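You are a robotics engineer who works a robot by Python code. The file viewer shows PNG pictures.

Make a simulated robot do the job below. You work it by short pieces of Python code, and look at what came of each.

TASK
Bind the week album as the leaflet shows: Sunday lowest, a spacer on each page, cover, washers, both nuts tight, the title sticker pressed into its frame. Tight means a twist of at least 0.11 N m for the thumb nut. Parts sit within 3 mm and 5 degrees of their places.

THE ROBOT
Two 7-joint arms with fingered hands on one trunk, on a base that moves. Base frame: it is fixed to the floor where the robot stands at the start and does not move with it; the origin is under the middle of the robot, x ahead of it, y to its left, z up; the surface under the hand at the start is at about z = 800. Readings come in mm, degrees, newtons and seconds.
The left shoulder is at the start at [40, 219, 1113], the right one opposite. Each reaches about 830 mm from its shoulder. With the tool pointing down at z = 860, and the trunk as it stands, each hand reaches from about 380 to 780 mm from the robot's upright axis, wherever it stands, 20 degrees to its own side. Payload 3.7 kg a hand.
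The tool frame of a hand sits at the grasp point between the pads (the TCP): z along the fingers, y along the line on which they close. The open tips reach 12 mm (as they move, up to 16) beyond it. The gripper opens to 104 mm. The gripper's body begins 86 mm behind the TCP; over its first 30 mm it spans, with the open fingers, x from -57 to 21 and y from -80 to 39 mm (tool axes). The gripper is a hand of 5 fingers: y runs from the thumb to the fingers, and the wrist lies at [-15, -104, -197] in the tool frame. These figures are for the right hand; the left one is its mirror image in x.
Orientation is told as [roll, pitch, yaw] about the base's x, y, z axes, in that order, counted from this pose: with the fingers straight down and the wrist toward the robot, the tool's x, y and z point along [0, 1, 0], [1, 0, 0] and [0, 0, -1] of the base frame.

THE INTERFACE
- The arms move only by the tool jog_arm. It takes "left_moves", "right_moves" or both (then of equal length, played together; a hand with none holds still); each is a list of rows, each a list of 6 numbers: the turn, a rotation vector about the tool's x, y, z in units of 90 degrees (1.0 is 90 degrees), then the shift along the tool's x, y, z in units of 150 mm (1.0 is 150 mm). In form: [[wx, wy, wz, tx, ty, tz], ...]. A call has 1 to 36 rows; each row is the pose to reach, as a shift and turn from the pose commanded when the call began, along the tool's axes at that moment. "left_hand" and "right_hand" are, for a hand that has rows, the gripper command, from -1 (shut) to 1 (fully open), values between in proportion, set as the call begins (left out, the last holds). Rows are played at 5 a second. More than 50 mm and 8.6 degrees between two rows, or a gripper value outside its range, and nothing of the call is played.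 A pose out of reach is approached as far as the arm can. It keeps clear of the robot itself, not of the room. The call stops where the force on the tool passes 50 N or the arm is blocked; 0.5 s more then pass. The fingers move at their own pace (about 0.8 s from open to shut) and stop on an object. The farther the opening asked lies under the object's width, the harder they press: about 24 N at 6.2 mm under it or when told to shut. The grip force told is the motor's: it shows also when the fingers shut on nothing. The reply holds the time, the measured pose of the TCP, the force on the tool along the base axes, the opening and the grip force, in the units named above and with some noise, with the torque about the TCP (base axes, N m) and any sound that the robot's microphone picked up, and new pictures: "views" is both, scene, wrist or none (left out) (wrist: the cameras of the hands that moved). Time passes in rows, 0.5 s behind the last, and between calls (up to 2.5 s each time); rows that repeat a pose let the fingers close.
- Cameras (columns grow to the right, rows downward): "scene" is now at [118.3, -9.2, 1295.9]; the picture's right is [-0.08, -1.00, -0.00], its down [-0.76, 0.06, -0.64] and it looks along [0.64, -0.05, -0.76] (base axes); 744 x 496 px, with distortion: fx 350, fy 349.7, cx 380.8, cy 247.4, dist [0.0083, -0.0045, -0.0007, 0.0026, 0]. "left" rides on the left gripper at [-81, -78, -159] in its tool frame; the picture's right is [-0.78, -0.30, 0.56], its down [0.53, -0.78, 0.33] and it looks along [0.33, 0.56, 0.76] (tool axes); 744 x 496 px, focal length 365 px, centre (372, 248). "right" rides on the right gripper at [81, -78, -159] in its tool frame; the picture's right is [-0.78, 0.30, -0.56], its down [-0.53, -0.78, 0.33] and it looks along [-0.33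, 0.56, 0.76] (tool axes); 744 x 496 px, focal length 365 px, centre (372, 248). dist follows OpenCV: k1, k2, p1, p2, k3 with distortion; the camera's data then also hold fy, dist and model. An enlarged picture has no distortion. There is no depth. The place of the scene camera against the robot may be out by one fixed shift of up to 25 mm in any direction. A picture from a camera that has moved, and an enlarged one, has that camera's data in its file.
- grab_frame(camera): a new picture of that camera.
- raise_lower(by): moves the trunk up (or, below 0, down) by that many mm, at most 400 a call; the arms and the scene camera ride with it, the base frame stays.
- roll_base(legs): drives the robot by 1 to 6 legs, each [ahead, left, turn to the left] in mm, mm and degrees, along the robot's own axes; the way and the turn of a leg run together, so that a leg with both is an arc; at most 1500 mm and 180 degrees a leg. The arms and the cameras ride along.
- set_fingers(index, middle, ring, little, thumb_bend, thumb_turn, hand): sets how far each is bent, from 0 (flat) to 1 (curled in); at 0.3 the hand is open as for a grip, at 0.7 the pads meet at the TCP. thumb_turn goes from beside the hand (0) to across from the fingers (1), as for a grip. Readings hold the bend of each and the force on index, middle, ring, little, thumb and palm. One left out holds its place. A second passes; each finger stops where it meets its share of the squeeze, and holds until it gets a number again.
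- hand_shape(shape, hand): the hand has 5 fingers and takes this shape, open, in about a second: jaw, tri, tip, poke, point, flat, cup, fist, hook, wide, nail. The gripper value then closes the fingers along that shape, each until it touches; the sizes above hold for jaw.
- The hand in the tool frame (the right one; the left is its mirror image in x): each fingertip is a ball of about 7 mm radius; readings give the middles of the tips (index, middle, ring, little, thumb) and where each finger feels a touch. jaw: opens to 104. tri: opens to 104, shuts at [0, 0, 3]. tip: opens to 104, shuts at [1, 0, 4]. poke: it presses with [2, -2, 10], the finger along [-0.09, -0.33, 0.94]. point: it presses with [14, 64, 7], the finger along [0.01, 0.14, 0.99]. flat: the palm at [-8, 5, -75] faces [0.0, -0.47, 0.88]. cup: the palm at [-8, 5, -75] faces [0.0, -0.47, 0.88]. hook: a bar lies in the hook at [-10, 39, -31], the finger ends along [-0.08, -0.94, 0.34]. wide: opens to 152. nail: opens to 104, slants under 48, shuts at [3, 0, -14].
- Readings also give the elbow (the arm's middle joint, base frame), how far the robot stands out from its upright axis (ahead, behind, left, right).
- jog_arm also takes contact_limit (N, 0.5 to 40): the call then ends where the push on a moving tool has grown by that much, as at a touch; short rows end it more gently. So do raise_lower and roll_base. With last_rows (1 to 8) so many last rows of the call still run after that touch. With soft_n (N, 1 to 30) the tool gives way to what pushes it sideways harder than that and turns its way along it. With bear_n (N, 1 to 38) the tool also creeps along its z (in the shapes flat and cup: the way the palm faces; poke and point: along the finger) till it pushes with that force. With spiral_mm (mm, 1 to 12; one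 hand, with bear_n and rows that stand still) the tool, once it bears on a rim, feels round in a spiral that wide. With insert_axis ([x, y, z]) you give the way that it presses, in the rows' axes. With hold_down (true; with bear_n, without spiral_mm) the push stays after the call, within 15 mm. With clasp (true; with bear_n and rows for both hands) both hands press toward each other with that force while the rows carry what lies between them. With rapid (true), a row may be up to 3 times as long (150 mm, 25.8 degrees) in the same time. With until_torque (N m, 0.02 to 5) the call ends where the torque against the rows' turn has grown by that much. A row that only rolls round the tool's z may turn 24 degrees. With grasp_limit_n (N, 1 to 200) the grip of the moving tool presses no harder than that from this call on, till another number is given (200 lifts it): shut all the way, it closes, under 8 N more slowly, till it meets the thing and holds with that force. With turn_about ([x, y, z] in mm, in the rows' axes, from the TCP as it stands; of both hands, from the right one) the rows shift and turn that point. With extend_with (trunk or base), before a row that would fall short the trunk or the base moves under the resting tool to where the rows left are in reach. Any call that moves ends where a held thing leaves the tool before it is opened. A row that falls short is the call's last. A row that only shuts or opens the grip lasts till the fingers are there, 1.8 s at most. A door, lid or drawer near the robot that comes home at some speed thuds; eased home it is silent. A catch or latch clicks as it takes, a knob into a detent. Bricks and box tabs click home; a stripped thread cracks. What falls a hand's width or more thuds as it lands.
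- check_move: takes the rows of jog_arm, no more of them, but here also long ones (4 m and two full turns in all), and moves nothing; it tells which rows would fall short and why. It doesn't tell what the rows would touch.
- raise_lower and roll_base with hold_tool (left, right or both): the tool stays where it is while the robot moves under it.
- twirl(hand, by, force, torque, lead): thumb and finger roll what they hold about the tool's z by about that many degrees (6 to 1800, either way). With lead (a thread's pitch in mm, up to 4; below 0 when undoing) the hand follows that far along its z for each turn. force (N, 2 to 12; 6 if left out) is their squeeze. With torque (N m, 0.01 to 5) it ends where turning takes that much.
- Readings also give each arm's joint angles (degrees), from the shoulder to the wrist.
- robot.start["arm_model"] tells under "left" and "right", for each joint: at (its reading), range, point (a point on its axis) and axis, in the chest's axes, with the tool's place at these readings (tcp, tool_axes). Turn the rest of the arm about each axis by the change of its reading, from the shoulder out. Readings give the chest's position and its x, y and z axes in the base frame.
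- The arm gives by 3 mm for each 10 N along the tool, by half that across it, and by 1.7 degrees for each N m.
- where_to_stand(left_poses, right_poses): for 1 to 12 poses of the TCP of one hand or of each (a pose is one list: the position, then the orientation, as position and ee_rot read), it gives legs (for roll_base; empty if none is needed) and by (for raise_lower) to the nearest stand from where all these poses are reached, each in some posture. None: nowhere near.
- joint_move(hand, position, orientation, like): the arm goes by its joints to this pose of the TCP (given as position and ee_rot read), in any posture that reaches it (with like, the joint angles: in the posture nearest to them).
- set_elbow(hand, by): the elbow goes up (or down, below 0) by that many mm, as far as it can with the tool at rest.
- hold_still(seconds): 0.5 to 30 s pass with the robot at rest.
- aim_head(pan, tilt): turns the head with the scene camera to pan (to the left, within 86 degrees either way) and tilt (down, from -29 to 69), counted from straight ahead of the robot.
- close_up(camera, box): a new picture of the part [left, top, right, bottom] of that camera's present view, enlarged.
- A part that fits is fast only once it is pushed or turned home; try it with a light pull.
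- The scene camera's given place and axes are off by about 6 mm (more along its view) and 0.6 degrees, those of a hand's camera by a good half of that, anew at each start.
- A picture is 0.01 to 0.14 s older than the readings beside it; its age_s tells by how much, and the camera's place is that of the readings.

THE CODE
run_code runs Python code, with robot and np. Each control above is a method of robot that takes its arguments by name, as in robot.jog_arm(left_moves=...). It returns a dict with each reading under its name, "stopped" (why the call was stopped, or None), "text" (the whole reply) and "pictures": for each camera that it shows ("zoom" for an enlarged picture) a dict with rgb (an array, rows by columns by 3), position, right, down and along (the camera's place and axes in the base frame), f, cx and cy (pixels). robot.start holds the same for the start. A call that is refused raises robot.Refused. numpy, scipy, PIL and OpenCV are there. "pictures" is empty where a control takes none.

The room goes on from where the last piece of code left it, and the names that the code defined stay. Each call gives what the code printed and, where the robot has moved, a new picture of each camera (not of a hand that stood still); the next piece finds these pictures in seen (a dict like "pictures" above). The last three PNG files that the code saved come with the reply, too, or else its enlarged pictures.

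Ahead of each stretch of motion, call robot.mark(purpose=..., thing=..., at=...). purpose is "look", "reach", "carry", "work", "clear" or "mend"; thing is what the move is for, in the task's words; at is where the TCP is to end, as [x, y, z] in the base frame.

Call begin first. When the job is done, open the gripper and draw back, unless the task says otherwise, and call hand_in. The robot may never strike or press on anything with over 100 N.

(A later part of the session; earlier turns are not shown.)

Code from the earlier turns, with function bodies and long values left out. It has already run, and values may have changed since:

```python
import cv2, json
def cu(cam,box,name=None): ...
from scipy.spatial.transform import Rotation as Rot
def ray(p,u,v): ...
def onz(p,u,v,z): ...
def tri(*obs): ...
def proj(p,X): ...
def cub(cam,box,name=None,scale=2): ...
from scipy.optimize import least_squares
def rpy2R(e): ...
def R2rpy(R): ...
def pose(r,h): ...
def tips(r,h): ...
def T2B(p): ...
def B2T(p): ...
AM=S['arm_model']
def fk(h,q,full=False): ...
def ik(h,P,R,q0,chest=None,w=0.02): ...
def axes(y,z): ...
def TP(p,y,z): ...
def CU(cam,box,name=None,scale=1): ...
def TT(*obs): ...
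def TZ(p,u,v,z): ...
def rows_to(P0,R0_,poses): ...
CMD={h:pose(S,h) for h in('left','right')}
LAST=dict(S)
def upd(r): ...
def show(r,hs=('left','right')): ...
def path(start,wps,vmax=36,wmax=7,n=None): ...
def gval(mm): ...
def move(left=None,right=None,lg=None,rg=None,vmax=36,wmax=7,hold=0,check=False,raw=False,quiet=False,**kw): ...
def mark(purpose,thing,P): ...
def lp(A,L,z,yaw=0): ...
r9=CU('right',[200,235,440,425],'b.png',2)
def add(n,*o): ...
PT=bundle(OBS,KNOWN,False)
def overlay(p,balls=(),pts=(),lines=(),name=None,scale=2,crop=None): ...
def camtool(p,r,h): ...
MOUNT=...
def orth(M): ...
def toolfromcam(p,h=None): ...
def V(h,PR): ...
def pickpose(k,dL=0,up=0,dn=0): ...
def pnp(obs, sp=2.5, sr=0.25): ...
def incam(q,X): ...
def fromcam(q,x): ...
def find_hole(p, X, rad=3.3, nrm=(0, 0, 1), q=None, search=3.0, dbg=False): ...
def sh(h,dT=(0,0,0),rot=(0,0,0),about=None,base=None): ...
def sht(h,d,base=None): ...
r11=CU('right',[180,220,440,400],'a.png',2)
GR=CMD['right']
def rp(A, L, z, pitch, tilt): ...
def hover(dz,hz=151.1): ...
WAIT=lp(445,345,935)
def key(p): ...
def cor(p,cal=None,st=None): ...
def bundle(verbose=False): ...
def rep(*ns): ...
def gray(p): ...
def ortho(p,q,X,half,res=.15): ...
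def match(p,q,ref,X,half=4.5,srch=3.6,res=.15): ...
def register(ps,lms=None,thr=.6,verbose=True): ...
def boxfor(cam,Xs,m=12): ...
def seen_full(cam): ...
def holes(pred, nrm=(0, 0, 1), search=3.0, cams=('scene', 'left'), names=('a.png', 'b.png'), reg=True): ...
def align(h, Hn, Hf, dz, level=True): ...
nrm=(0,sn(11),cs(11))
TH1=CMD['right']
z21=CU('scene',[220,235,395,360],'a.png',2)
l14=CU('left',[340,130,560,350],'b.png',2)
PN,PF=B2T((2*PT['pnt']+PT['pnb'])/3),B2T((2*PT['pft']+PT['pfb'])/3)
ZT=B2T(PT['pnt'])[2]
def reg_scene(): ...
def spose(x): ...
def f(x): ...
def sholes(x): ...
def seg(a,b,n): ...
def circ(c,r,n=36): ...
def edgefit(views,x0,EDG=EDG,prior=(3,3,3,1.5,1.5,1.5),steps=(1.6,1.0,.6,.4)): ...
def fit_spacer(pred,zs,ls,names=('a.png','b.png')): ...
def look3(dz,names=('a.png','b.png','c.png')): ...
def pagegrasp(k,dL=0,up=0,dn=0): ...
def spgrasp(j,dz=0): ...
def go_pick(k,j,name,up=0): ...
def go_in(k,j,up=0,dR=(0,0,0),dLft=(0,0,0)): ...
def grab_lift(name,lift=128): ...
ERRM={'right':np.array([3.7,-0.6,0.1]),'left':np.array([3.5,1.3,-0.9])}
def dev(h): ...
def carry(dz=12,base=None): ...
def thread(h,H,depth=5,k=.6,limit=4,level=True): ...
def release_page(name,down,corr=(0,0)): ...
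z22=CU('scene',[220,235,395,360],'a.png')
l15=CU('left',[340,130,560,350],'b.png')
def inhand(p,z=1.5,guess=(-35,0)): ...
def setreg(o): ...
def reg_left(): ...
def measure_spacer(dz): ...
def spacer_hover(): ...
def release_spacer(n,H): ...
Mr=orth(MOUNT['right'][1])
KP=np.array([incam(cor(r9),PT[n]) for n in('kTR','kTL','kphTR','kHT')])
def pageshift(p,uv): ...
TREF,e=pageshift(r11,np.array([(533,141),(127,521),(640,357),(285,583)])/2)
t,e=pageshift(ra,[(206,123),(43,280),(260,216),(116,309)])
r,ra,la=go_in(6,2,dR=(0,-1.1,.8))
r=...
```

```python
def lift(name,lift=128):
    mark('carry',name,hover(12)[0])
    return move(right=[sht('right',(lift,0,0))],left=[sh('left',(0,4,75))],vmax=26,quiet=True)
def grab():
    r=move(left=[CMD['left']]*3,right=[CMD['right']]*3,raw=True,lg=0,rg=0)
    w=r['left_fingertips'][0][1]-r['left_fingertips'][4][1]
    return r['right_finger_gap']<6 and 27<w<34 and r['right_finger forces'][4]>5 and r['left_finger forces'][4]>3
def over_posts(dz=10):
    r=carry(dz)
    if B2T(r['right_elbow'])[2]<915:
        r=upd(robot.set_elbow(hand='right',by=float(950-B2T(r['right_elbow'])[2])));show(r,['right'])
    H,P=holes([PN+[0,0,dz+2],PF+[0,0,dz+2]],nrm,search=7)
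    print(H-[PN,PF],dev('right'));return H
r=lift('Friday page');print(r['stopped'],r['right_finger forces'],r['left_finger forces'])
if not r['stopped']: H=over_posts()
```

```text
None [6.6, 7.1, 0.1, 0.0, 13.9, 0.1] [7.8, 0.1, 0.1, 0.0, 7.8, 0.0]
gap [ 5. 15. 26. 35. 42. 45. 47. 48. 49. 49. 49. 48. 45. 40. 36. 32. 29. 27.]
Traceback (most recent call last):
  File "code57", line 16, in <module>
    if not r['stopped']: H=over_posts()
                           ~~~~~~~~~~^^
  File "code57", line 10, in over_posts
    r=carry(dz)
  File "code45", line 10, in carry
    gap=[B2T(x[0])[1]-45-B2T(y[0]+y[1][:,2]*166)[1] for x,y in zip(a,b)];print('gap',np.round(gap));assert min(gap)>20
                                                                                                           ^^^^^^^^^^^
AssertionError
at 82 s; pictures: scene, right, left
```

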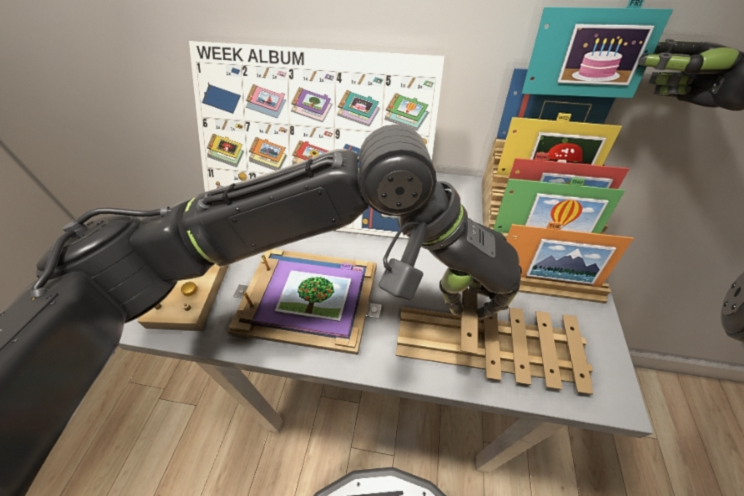

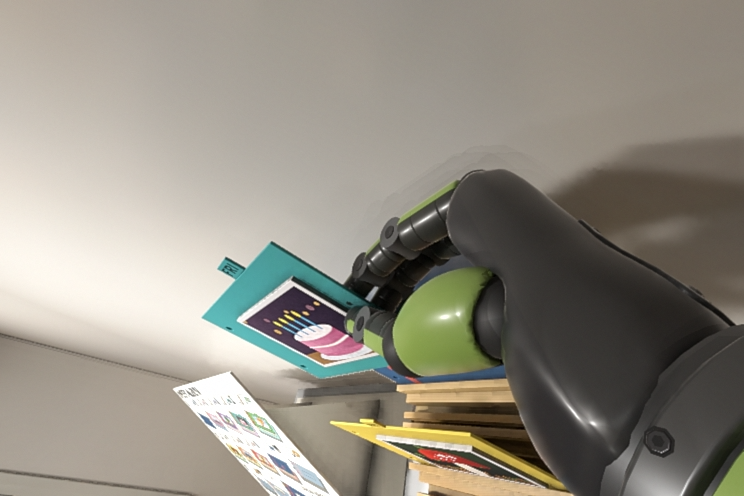

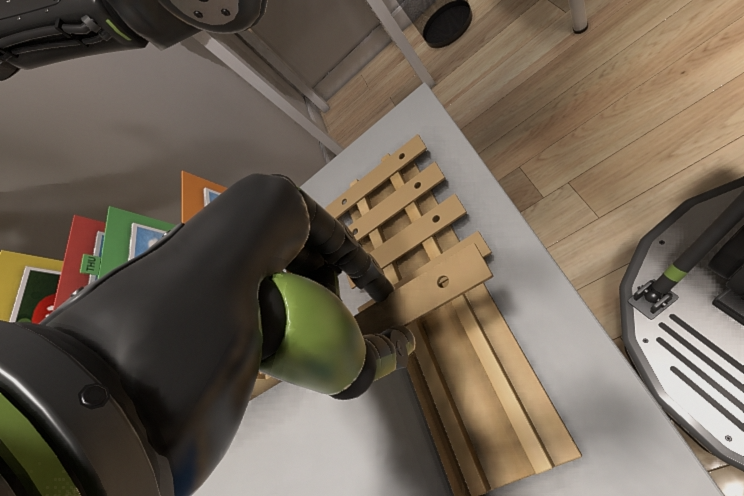

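```python
def carry(dz=12,base=None):
    base=base or TH1
    A,L,z=B2T(CMD['right'][0]);cl=B2T(CMD['left'][0])
    wr=[rp(A-.45*(A-400),-200,max(z-8,1000),42,2),rp(415,5,962,82,7),sh('right',(0,0,dz+4.4),base=base)]
    wl=[lp(385,max(cl[1]+130,.5*cl[1]+125),945),lp(425,290,945),WAIT]
    n=max(len(path(CMD['left'],wl)),len(path(CMD['right'],wr)));a=path(CMD['left'],wl,n=n);b=path(CMD['right'],wr,n=n)
    gap=[max(B2T(x[0])[1]-45-B2T(y[0]+y[1][:,2]*166)[1],B2T(y[0]-60*y[1][:,0])[0]-B2T(x[0])[0]-65) for x,y in zip(a,b)];print('gap',np.round(gap));assert min(gap)>20
    t=robot.check_move(left_moves=rows_to(*CMD['left'],a),right_moves=rows_to(*CMD['right'],b))['text'];print(t.split('\n')[0]);assert 'every row' in t
    return move(left=wl,right=wr,views='both')
def lift(name,lift=128):
    mark('carry',name,hover(12)[0]);cl=B2T(CMD['left'][0])
    return move(right=[sht('right',(lift,0,0))],left=[sh('left',(0,3,40)),lp(366,cl[1]+min(150,max(60,20-cl[1])),915)],vmax=28,quiet=True)
H=over_posts()
```

```text
gap [255. 223. 184. 145. 108.  72.  47.  48.  49.  50.  49.  48.  45.  41.  37.  32.  29.  27.]
every row is in reach
t 85.9 stopped stopped in row 17 (right hand): the arm was blocked; the commanded pose is now the measured one chest [0.2, 2.3, 1111.9]
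left T [432.78 312.18 942.9 ] err [0. 0. 0.] [0. 0. 0.] F [-0.82  0.42 -0.1 ] M [-0.02 -0.06  0.  ] gap 13.7 gf 7.6 [7.8, 0.1, 0.1, 0.0, 7.8, 0.0]
   q [73.3, 41.6, -55.9, 77.7, 107.9, -96.0, -66.8] elb [ 171.  474. 1053.] tips [[-1.8, 14.0, 4.1], [7.8, -2.9, -58.2], [25.4, -5.1, -65.1], [36.8, -6.1, -70.9], [-0.2, -16.2, 2.7]]
right T [400.88  64.27 928.5 ] err [0. 0. 0.] [0. 0. 0.] F [0.08 0.95 0.4 ] M [-0.    0.01  0.05] gap 1.1 gf 16.2 [6.6, 6.8, 0.0, 0.0, 13.4, 0.1]
   q [25.2, 24.0, -19.4, 128.6, -116.2, 95.4, -22.0] elb [ 259. -289.  859.] tips [[8.0, 5.6, 3.1], [-9.6, 5.6, 2.8], [-24.5, -4.0, -66.1], [-37.5, -7.1, -69.7], [-1.4, -6.1, 1.9]]
  >> left_touch: [[-1.1, 9.6, 4.1], -, -, -, [0.4, -9.3, 2.5]]
  >> right_touch: [[8.4, 1.5, 2.6], [-10.8, 0.9, 2.7], -, -, [-0.2, -1.1, 2.1]]
t 87.2 stopped None chest [2.7, -0.3, 1111.3]
right T [402.17  64.48 929.9 ] err [1.29 0.21 1.4 ] [ 0.08  0.08 -0.1 ] F [ 0.39 -0.32  0.2 ] M [-0.05 -0.01  0.04] gap 1.0 gf 15.6 [6.3, 7.2, 0.0, 0.1, 13.5, 0.0]
   q [41.0, 45.7, -43.3, 128.8, -106.6, 70.2, -12.0] elb [ 300. -374.  947.] tips [[8.0, 5.6, 3.1], [-8.6, 6.0, 3.0], [-24.5, -4.0, -66.1], [-37.5, -7.1, -69.7], [-1.4, -6.1, 1.9]]
  >> left_touch: [[-0.5, 10.2, 4.7], -, -, -, [-0.8, -9.3, 2.3]]
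  >> right_touch: [[8.0, 0.6, 2.4], [-9.8, 0.9, 2.6], -, -, [-1.6, -1.6, 1.8]]
scene reg [ 0.01  0.08 -0.02 -0.01  0.   -0.  ] {'c1': 0.7, 'c2': 0.1, 'c3': 0.1, 'jNL': 0.1}
left reg [-0.31 -0.28  0.6  -0.06 -0.06 -0.08] {'screwL': 0.2, 'plNL': 0.1, 'plFL': 0.3, 'c1': 2.0, 'c2': 0.8, 'c3': 0.3, 'jNL': 0.5, 'pegR': 1.5, 'nn': 0.1, 'nf': 0.1, 'stNR': 1.6}
hole [352.74 252.33 880.98] [4.46 4.46]
hole [426.87 256.69 859.99] [0.23 0.23]
[[-2.6  -4.52 18.51]
 [ 1.51  0.24 -2.48]] [-2.41  0.81  1.3 ]
at 87 s; pictures: scene, right, left, a.png, b.png
```

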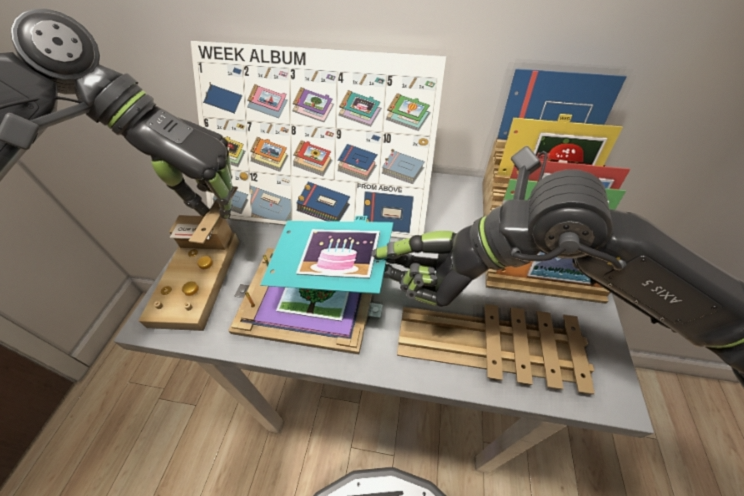

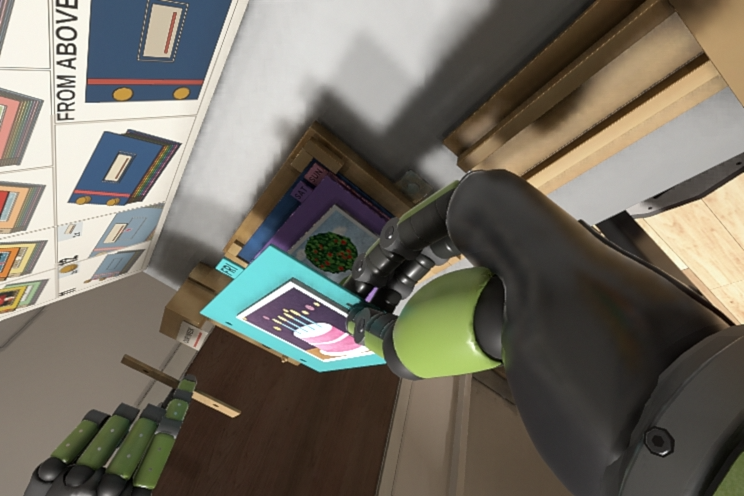

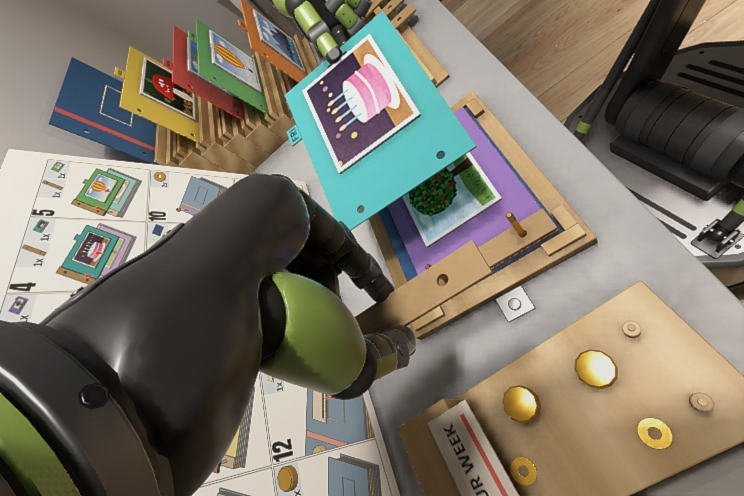

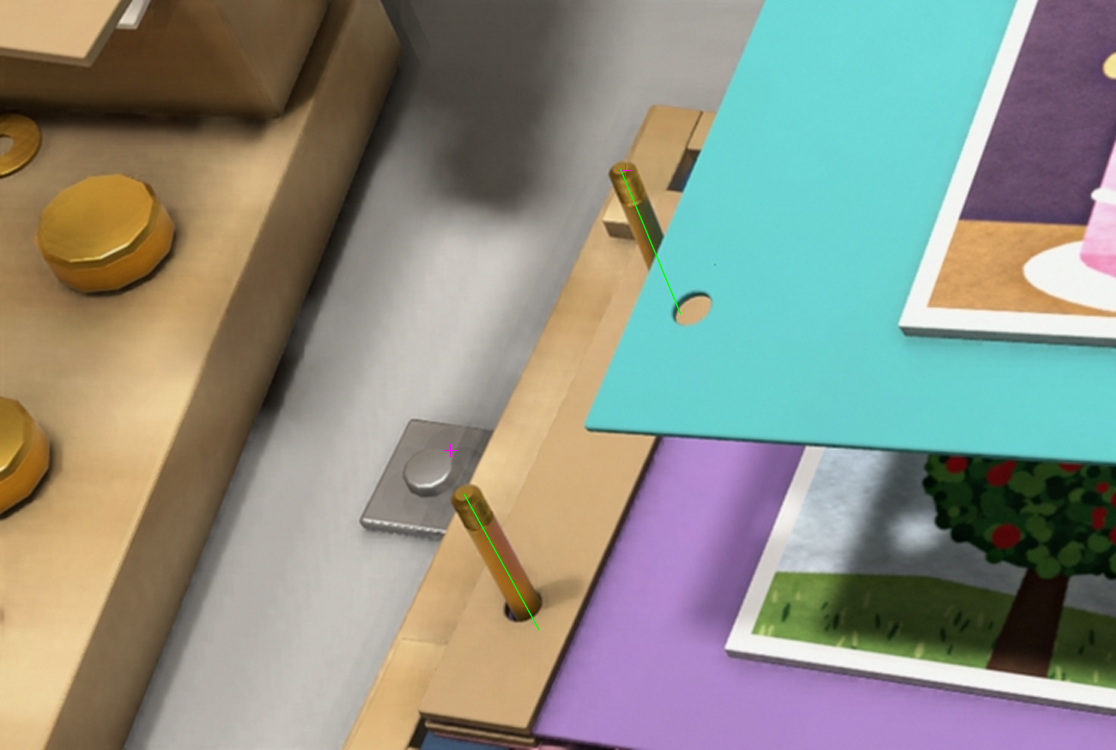

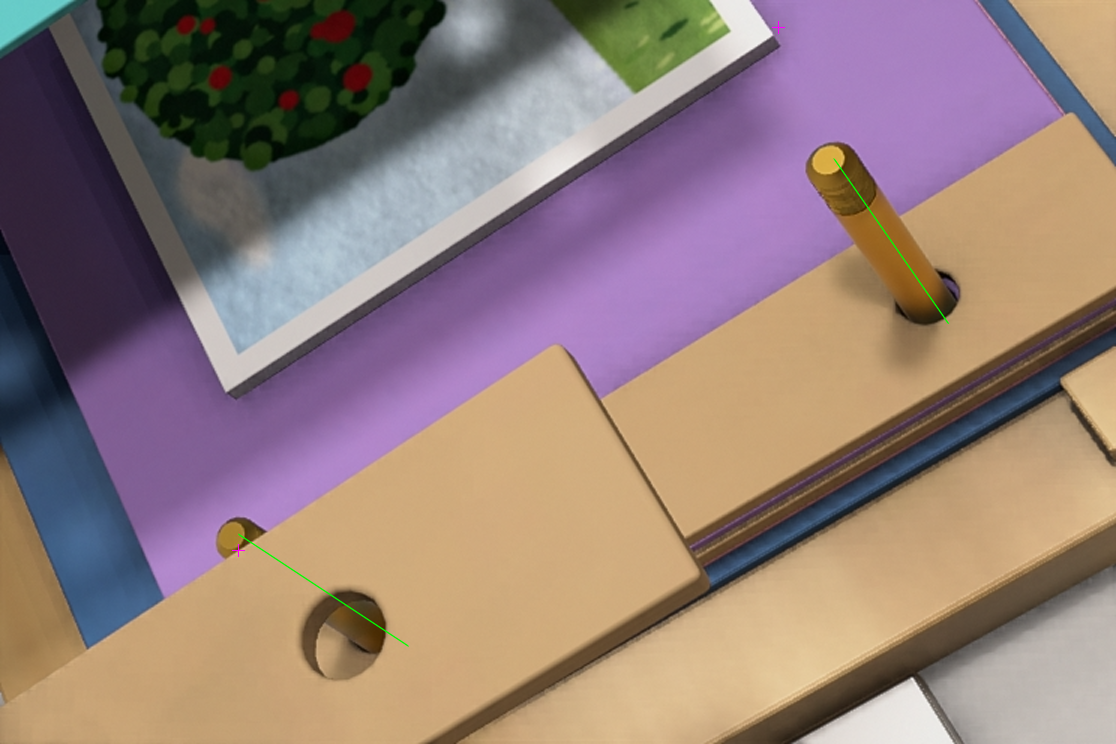

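```python
RERR={'left':np.array([-.25,-.22,-.42]),'right':np.array([0.02,.26,-.17])}
def rebase(h):
    P_,R_=CMD[h];CMD[h]=(P_-T2B(ERRM[h]),Rot.from_rotvec(np.radians(T2B(RERR[h]))).inv().as_matrix()@R_)
rebase('left');rebase('right')
zz=CU('scene',[385,280,660,440],'a.png',1.5)
for n in('s4n','s5n','s6n','s7n','s7f'):
    uv,s=find_hole(zz,PT[n]);print(n,TZ(zz,*uv,B2T(PT[n])[2])-B2T(PT[n]))
def jac(h,q):
    p,R,pts,axs=fk(h,q,True);return p,R,np.r_[np.cross(axs,p-pts).T,axs.T*200],pts
def simulate(h,q0,poses,W=np.ones(7),chest=None,sub=6,k0=0,qn=None):
    cp,cR=chest or (np.array(LAST['chest position']),np.array(LAST['chest axes']).T);q=np.array(q0,float);E=[];Q=[]
    rg=np.array(AM[h]['range'])
    for P_,R_ in poses:
        Pc,Rc=cR.T@(P_-cp),cR.T@R_
        for it in range(sub):
            p,R,J,pts=jac(h,q);e=np.r_[Pc-p,Rot.from_matrix(Rc@R.T).as_rotvec()*200]/(max(1,sub-1-it))
            Jw=J/W;Ji=(Jw.T@np.linalg.inv(Jw@Jw.T+1e-3*np.eye(6)))/W[:,None];dq=np.degrees(Ji@e)
            if k0: dq+=(np.eye(7)-Ji@J)@(k0*(qn-q))/sub
            q=np.clip(q+dq,rg[:,0],rg[:,1])
        E.append(B2T(cp+cR@jac(h,q)[3][3]));Q.append(q.copy())
    return np.array(Q),np.array(E)
p1=path(sht('right',(128,0,0),base=GR),[rp(540,-195,1040,42,2),rp(425,10,968,82,7),V('right',hover(14))],n=17)
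p2=path(pagegrasp(1,0,128),[rp(474,-200,1000,42,2),rp(415,5,962,82,7),sh('right',(0,0,16.4),base=TH1)],n=17)
for q0,pp,qe in(([31.4,47,14,70.4,-73.6,70.5,-144.8],p1,[36.7,32.4,-42.2,124.1,-114.5,78.1,-11.3]),([6.4,37.9,36.1,94.7,-76.2,74.2,-139.6],p2,[32,28.6,-37.9,125.6,-119.4,82.7,-11.3])):
    Q,E=simulate('right',q0,pp);print(Q[-1].round(),qe);print(E.round().T)
```

```text
s4n [-0.2  -0.15  0.  ]
s5n [-0.16 -0.27  0.  ]
s6n [-0.01 -0.35  0.  ]
s7n [-0.22 -0.37  0.  ]
s7f [-0.02 -0.38  0.  ]
[  36.   32.  -42.  125. -115.   78.  -11.] [36.7, 32.4, -42.2, 124.1, -114.5, 78.1, -11.3]
[[ 260.  245.  228.  214.  205.  201.  202.  208.  220.  236.  253.  269.  283.  292.  297.  299.  299.]
 [-407. -419. -432. -443. -452. -460. -465. -467. -462. -451. -434. -413. -389. -364. -340. -323. -314.]
 [ 937.  937.  940.  945.  953.  962.  971.  980.  983.  977.  966.  954.  940.  926.  912.  903.  899.]]
[  32.   28.  -38.  126. -120.   83.  -11.] [32, 28.6, -37.9, 125.6, -119.4, 82.7, -11.3]
[[ 174.  163.  152.  144.  140.  142.  150.  163.  183.  208.  233.  255.  271.  280.  284.  284.  283.]
 [-394. -402. -411. -419. -426. -434. -441. -447. -449. -442. -425. -401. -374. -348. -324. -308. -300.]
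 [ 873.  876.  880.  886.  893.  901.  911.  923.  934.  939.  935.  925.  914.  902.  890.  882.  878.]]
at 87 s; pictures: a.png
```

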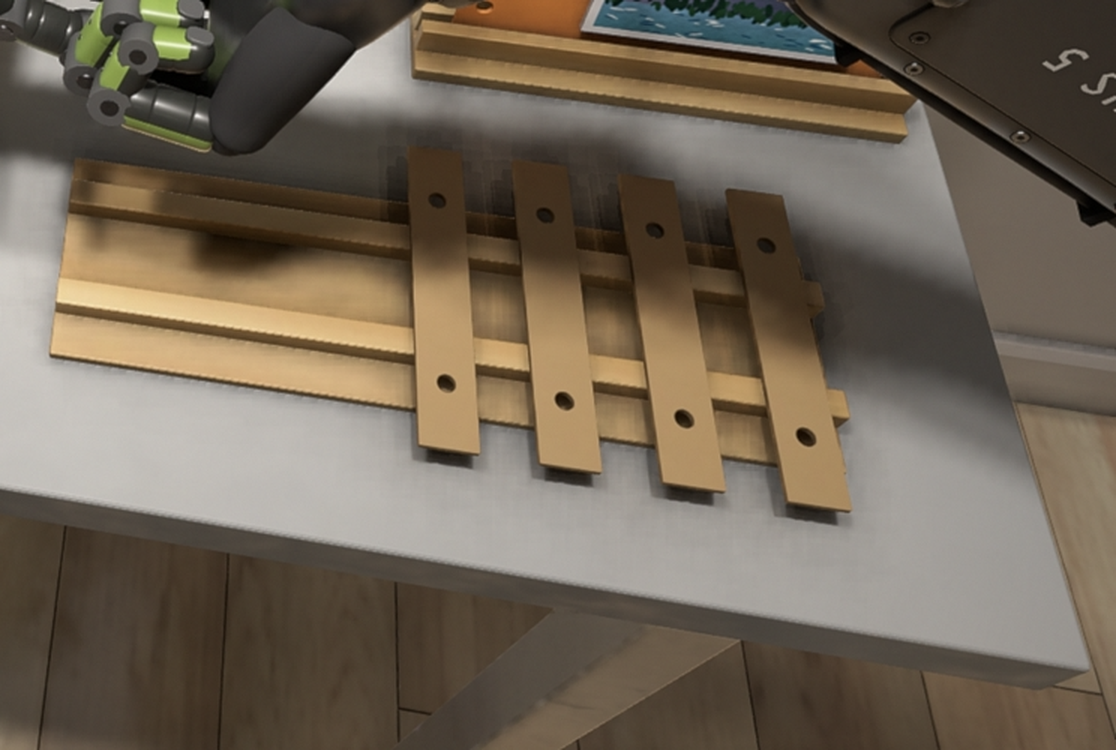

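```python
def clearance(h,poses,q0=None):
    Q,E=simulate(h,LAST[h+'_joint angles'] if q0 is None else q0,poses)
    cp,cR=np.array(LAST['chest position']),np.array(LAST['chest axes']).T;best=1e9
    for q in Q:
        pts=B2T(cp+fk(h,q,True)[2]@cR.T)
        for t in np.linspace(0,.7,5):
            for a,b in((pts[3],pts[5]),(pts[3],pts[1])):
                X=a+(b-a)*t;d=np.maximum(np.maximum([272,-308,760]-X,X-[760,450,803]),0);best=min(best,np.linalg.norm(d))
    return best,Q,E
_move=move
def move(left=None,right=None,minclear=95,**kw):
    for h,w in(('left',left),('right',right)):
        if w is None: continue
        pp=w if kw.get('raw') else path(CMD[h],w)
        c,Q,E=clearance(h,pp)
        if c<minclear: raise RuntimeError(f'{h} elbow clearance {c:.0f}')
    r=_move(left=left,right=right,**kw)
    if r is not None and (r['stopped'] or 'bear_n' in kw or 'soft_n' in kw):
        print('STOP:',r['stopped'])
        for h,w in(('left',left),('right',right)):
            if w is not None: rebase(h)
    return r
mark('carry','Friday page',TH1[0])
r=move(left=[WAIT],right=[sh('right',(0,0,14.4),base=TH1)],vmax=20,views='both')
H,P=holes([PN+[0,0,12],PF+[0,0,12]],nrm,search=8)
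print(H-[PN,PF],dev('right'))
```

```text
t 89.3 stopped None chest [2.9, 0.0, 1111.3]
left T [450.69 343.41 933.9 ] err [ 5.69 -1.59 -1.1 ] [-0.4 -0.1 -0.5] F [ 0.08  0.95 -0.2 ] M [ 0.    0.   -0.02] gap 13.7 gf 8.0 [7.7, 0.0, 0.1, 0.0, 7.7, 0.0]
   q [74.3, 39.9, -56.0, 68.0, 106.6, -98.8, -74.2] elb [ 182.  469. 1056.] tips [[-1.8, 14.0, 4.1], [7.8, -2.9, -58.2], [25.7, -4.5, -66.1], [36.6, -6.8, -71.5], [-1.4, -16.5, 3.0]]
right T [392.61 105.38 897.2 ] err [ 6.56 -3.76  0.17] [ 0.01  0.09 -0.48] F [-0.1  -0.85 -0.6 ] M [-0.03 -0.01 -0.01] gap 0.4 gf 16.0 [6.2, 7.6, 0.0, 0.0, 13.7, 0.0]
   q [40.8, 37.2, -49.4, 125.6, -115.5, 71.5, -6.0] elb [ 309. -335.  923.] tips [[8.0, 5.6, 3.1], [-8.6, 6.0, 3.0], [-24.5, -4.0, -66.1], [-37.5, -7.1, -69.7], [-1.4, -6.1, 1.9]]
  >> left_touch: [[-1.0, 9.5, 4.3], -, -, -, [-0.4, -10.2, 3.5]]
  >> right_touch: [[8.3, 0.0, 3.1], [-9.0, 0.8, 1.8], -, -, [-0.8, -0.8, 2.2]]
scene reg [ 0.02  0.06 -0.01 -0.01  0.   -0.  ] {'c1': 0.7, 'c2': 0.0, 'c3': 0.1, 'jNL': 0.1}
left reg [ 0.44 -0.04 -0.49 -0.01 -0.2   0.09] {'screwL': 0.1, 'plNL': 0.2, 'plFL': 0.1, 'c1': 0.1, 'c2': 0.1, 'c3': 0.0, 'jNL': 0.2, 'pegR': 0.4, 'nn': 0.1, 'nf': 0.3, 'stNR': 0.3}
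hole [363.53 253.71 870.71] [0.1 0.1]
hole [433.5  251.04 872.14] [0.22 0.22]
[[ 8.2  -3.14  8.24]
 [ 8.14 -5.4   9.67]] [ 2.86 -3.16  0.07]
at 89 s; pictures: scene, right, left, a.png, b.png
```

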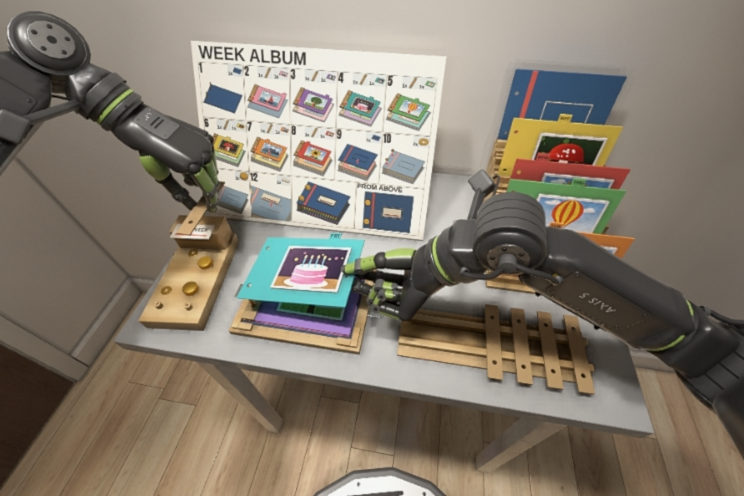

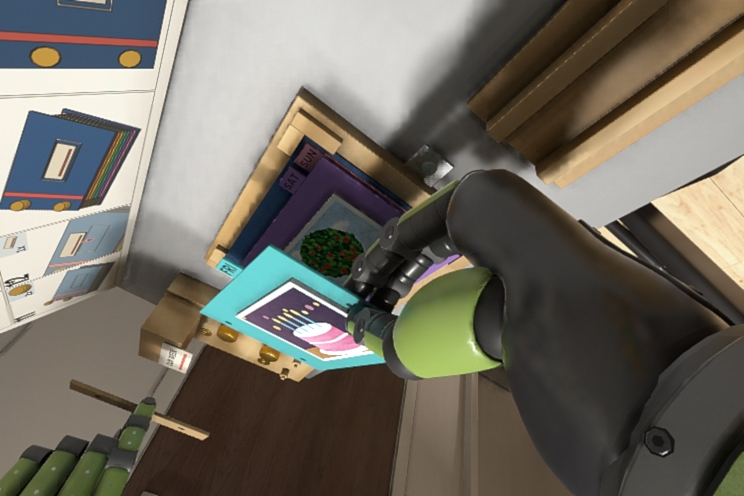

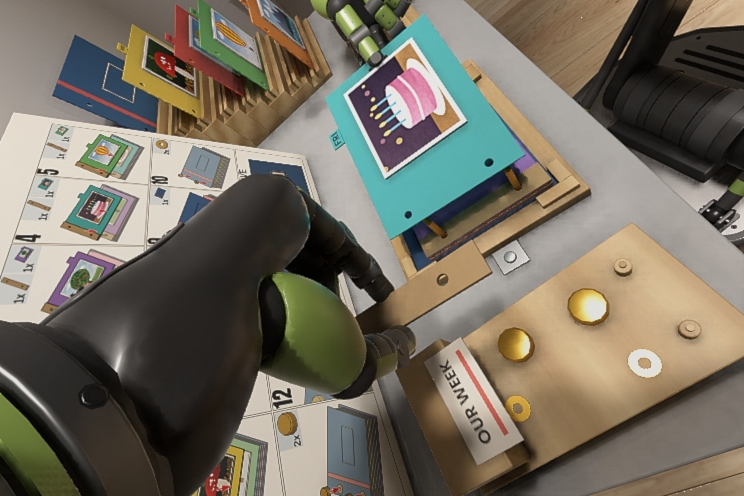

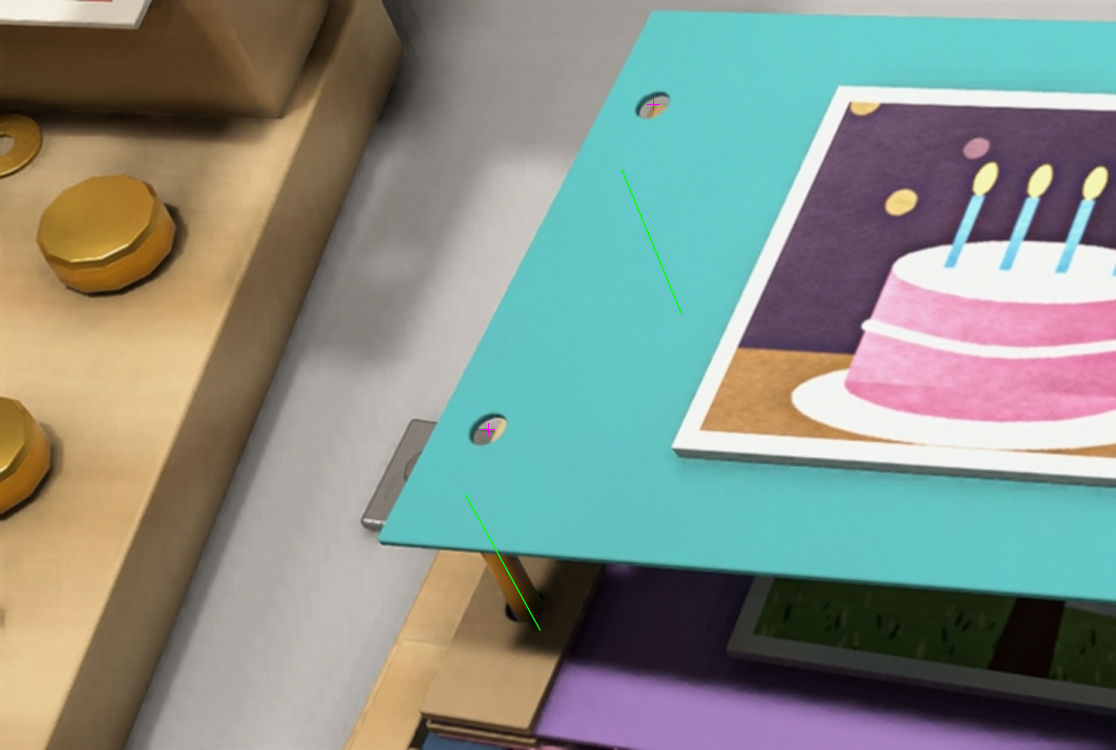

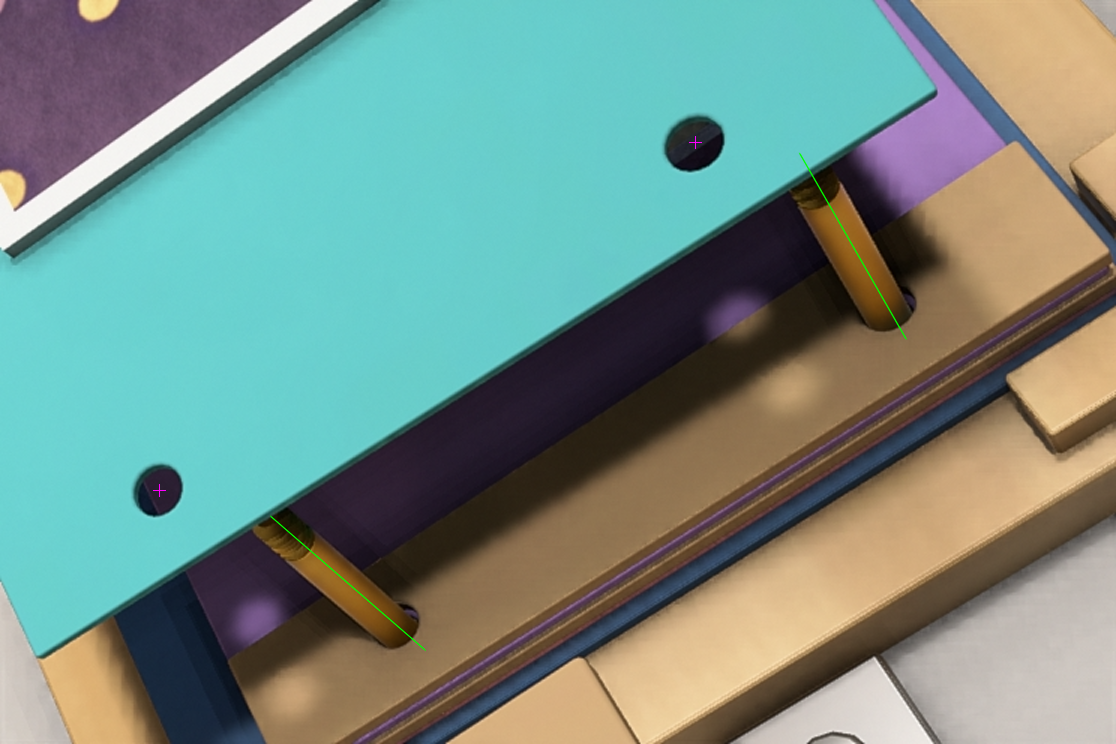

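```python
for h in CMD: CMD[h]=(CMD[h][0]+T2B([2.3,-3.0,0]),CMD[h][1])
def post_off(p,c,z0,z1,w=2.0):
    # sideways offset (mm) of a post's shaft in this view, and the horizontal direction it is measured along (table axes)
    q=cor(p);C=T2B([c[0],c[1],0]);v=(T2B([c[0],c[1],z0])-q['position'])*[1,1,0];v/=np.linalg.norm(v);n=np.array([-v[1],v[0],0])
    ss=np.arange(-2.5-w-.5,2.5+w+.5,.05);zz=np.linspace(z0,z1,25)
    W=C+ss[None,:,None]*n+zz[:,None,None]*np.array([0,0,1.])
    M=(proj(q,W.reshape(-1,3))-.5).reshape(len(zz),len(ss),2).astype(np.float32)
    im=cv2.remap(np.sqrt(p['rgb'].astype(np.float32)+4),M[...,0],M[...,1],cv2.INTER_CUBIC)
    g=np.sqrt(np.linalg.norm(im[:,6:]-im[:,:-6],axis=2)).mean(0);sm=ss[3:-3]
    sc=g[:-100]*g[100:];j=sc.argmax()
    return sm[j]+2.5,B2T(n)[:2],np.sqrt(sc.max())
for nm,c in(('near',PN),('far',PF)):
    print(nm,'left',post_off(P['left'],c,830,850),'scene',post_off(P['scene'],c,829,838))
print('earlier',[post_off(p,c,830,852)[0].round(2) for p in(l14,z21,l15,z22) for c in(PN,PF)])
ra=CU('right',[150,270,340,400],'a.png',1.5)
```

```text
near left (np.float64(0.3499999999999899), array([ 0.99, -0.11]), np.float32(2.8578706)) scene (np.float64(-0.10000000000000853), array([-0.7 ,  0.71]), np.float32(1.5314444))
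far left (np.float64(0.3999999999999897), array([0.95, 0.3 ]), np.float32(2.4206913)) scene (np.float64(-1.650000000000003), array([-0.61,  0.8 ]), np.float32(0.23723438))
earlier [np.float64(0.35), np.float64(0.4), np.float64(0.1), np.float64(-0.0), np.float64(-0.45), np.float64(0.1), np.float64(0.55), np.float64(0.55)]
at 89 s; pictures: a.png
```

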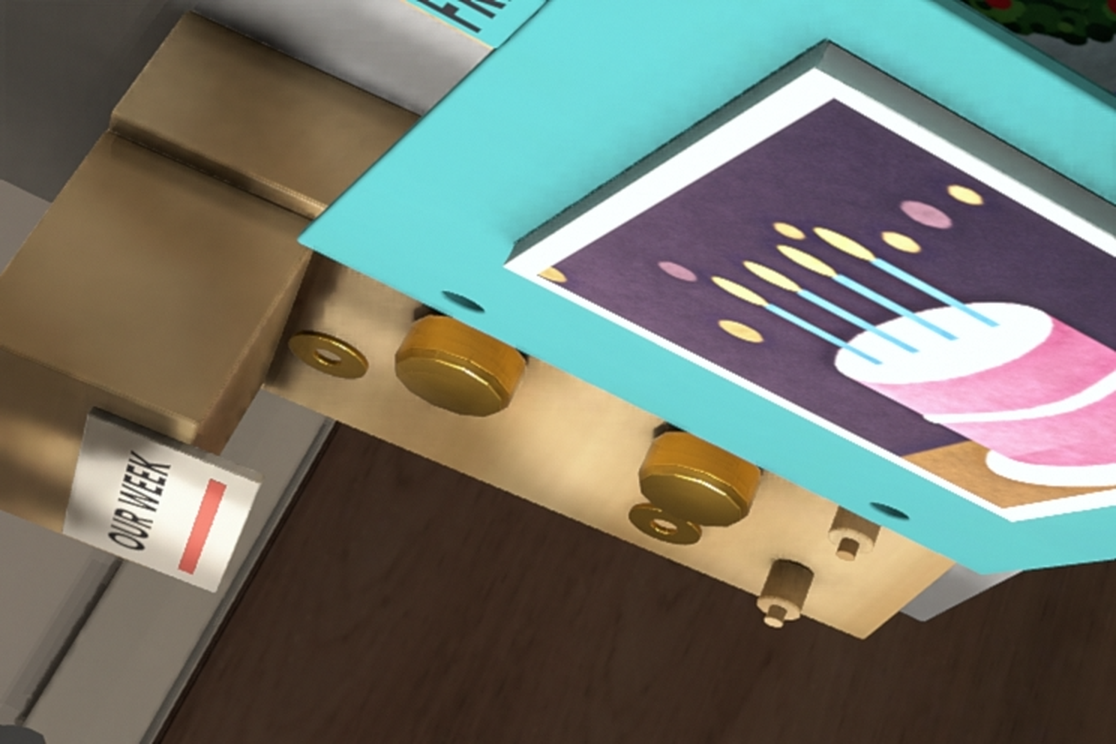

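```python
PN=PN+[.35,.3,0];PF=PF+[.35,.3,0];PM=(PN+PF)/2
r=move(right=[align('right',H[0],H[1],5.5)],vmax=6,quiet=True)
H,P=holes([PN+[0,0,5.5],PF+[0,0,5.5]],nrm,search=4)
print(H-[PN,PF],dev('right'),B2T(r['right_elbow']))
```

```text
shift [-7.82  4.57 -3.46] yaw 1.86 pitch 1.17 len 70.03
scene reg [-0.02  0.09 -0.03 -0.01 -0.   -0.  ] {'c1': 0.6, 'c2': 0.1, 'c3': 0.1, 'jNL': 0.1}
left reg [ 0.56 -0.12 -0.43 -0.03 -0.2   0.1 ] {'screwL': 0.1, 'plNL': 0.2, 'plFL': 0.0, 'c1': 0.2, 'c2': 0.2, 'c3': 0.1, 'jNL': 0.2, 'pegR': 0.3, 'nn': 0.0, 'nf': 0.3, 'stNR': 0.2}
hole [354.98 257.03 867.37] [0.09 0.09]
hole [425.08 256.68 866.47] [0.14 0.14]
[[-0.7  -0.12  4.9 ]
 [-0.63 -0.07  4.  ]] [-1.75  0.58  0.07] [ 309.93 -327.72  923.5 ]
at 90 s; pictures: scene, right, a.png, b.png
```

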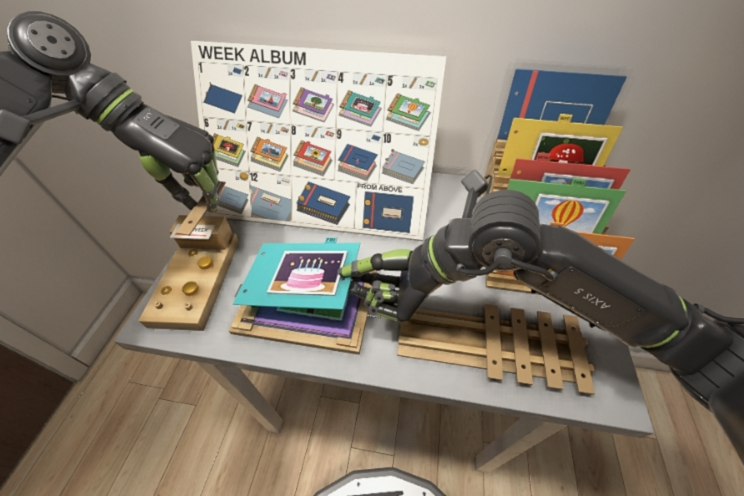

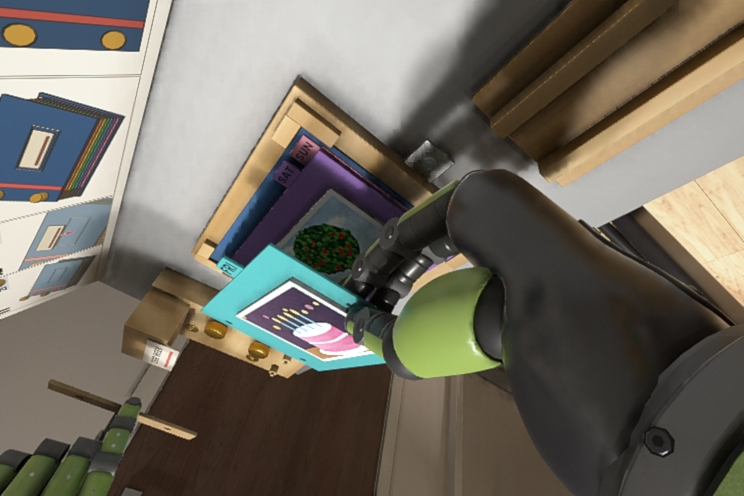

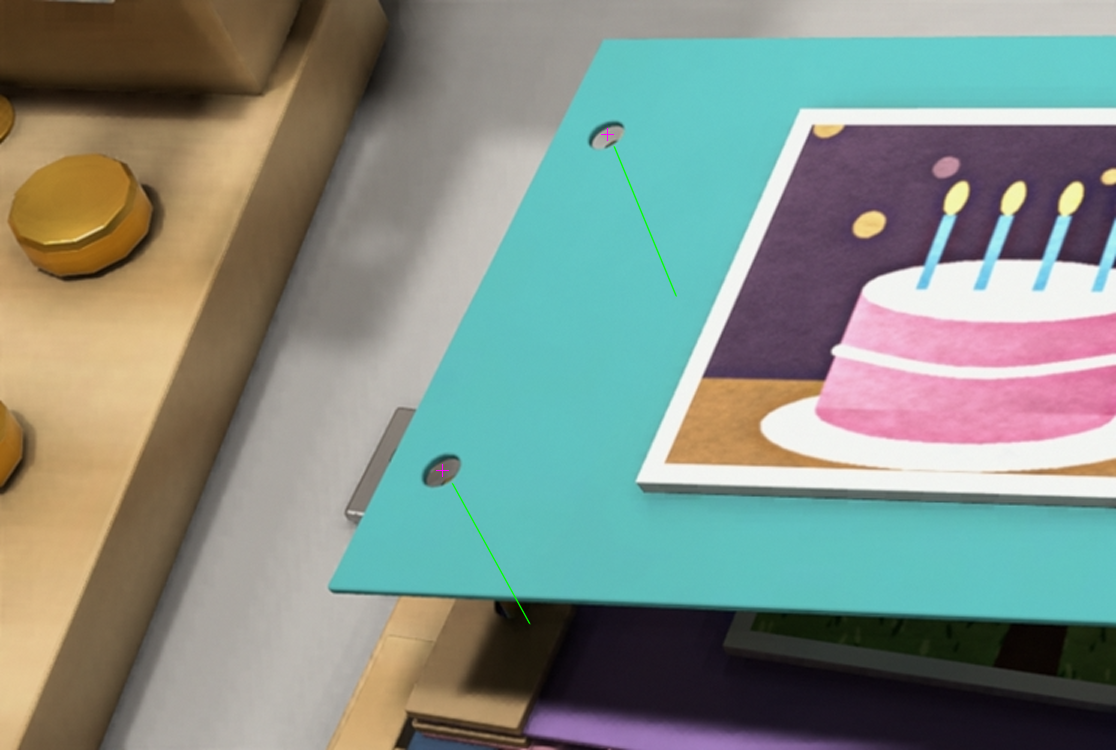

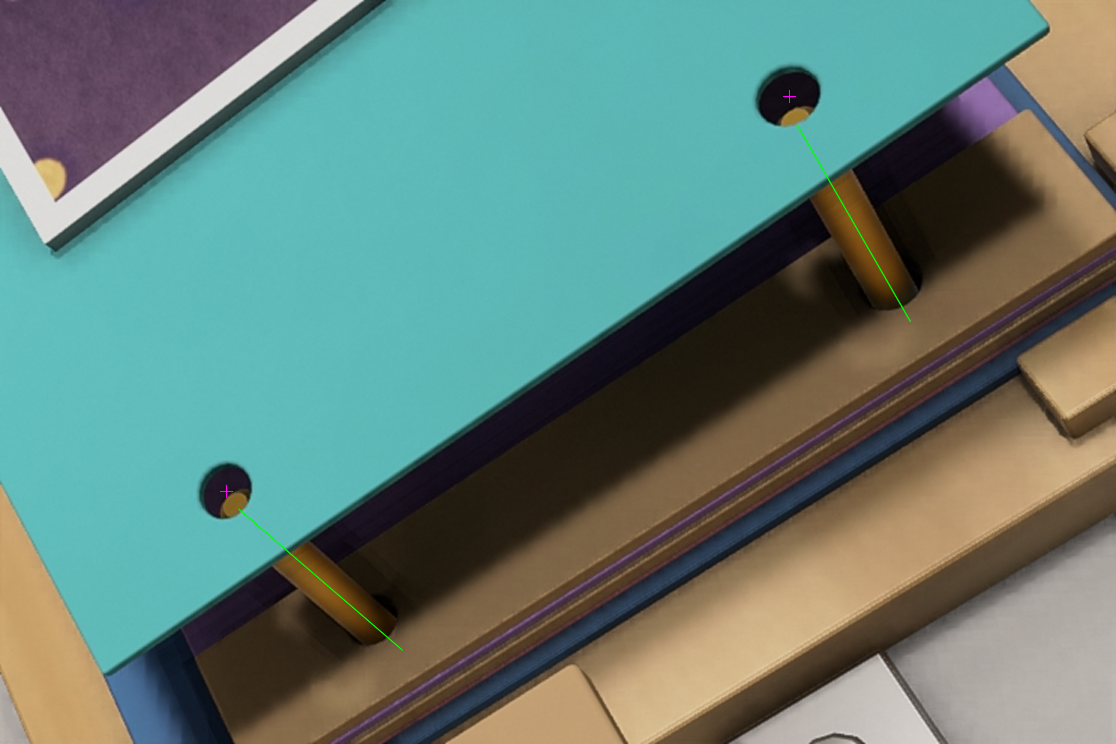

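```python
def thread(h,H,depth=5,k=.35,limit=4,level=True):
    Hd=H-k*dev(h);hz=Hd[:,2].mean()-ZT
    t=align(h,Hd[0],Hd[1],hz,level)
    zz=[z for z in(hz*.35,hz*.65) if hz-z>4.5]+[max(.3,hz-3.5),hz-1,hz+1.5,hz+depth]
    return move(**{h:[sh(h,(0,0,-z),base=t) for z in zz]},raw=True,contact_limit=limit,quiet=True)
def thread_page(H,**k):
    r=thread('right',H,**k);print(r['stopped'],B2T(r['right_position']),B2T(r['right_force']),B2T(r['right_elbow']))
    H,P=holes([PN+[0,0,-3],PF+[0,0,-3]],nrm,search=4);print(H-[PN,PF],dev('right'));return H
H=thread_page(H)
```

```text
shift [0.06 0.3  0.  ] yaw -0.04 pitch -0.74 len 70.1
None [388.94 111.59 886.1 ] [-0.49 -0.53 -0.4 ] [ 308.75 -331.71  918.8 ]
scene reg [ 0.    0.08 -0.03 -0.01 -0.   -0.  ] {'c1': 0.7, 'c2': 0.2, 'c3': 0.1, 'jNL': 0.2}
left reg [ 0.43 -0.07 -0.52 -0.01 -0.21  0.07] {'screwL': 0.1, 'plNL': 0.2, 'plFL': 0.1, 'c1': 0.6, 'c2': 0.3, 'c3': 0.3, 'jNL': 0.5, 'pegR': 0.3, 'nn': 0.0, 'nf': 0.3, 'stNR': 0.2}
hole [354.77 259.   863.81] [0.15 0.15]
hole [424.84 258.79 863.85] [0.2 0.2]
[[-0.91  1.85  1.34]
 [-0.87  2.05  1.38]] [-0.23  1.27  1.8 ]
at 91 s; pictures: scene, right, a.png, b.png
```

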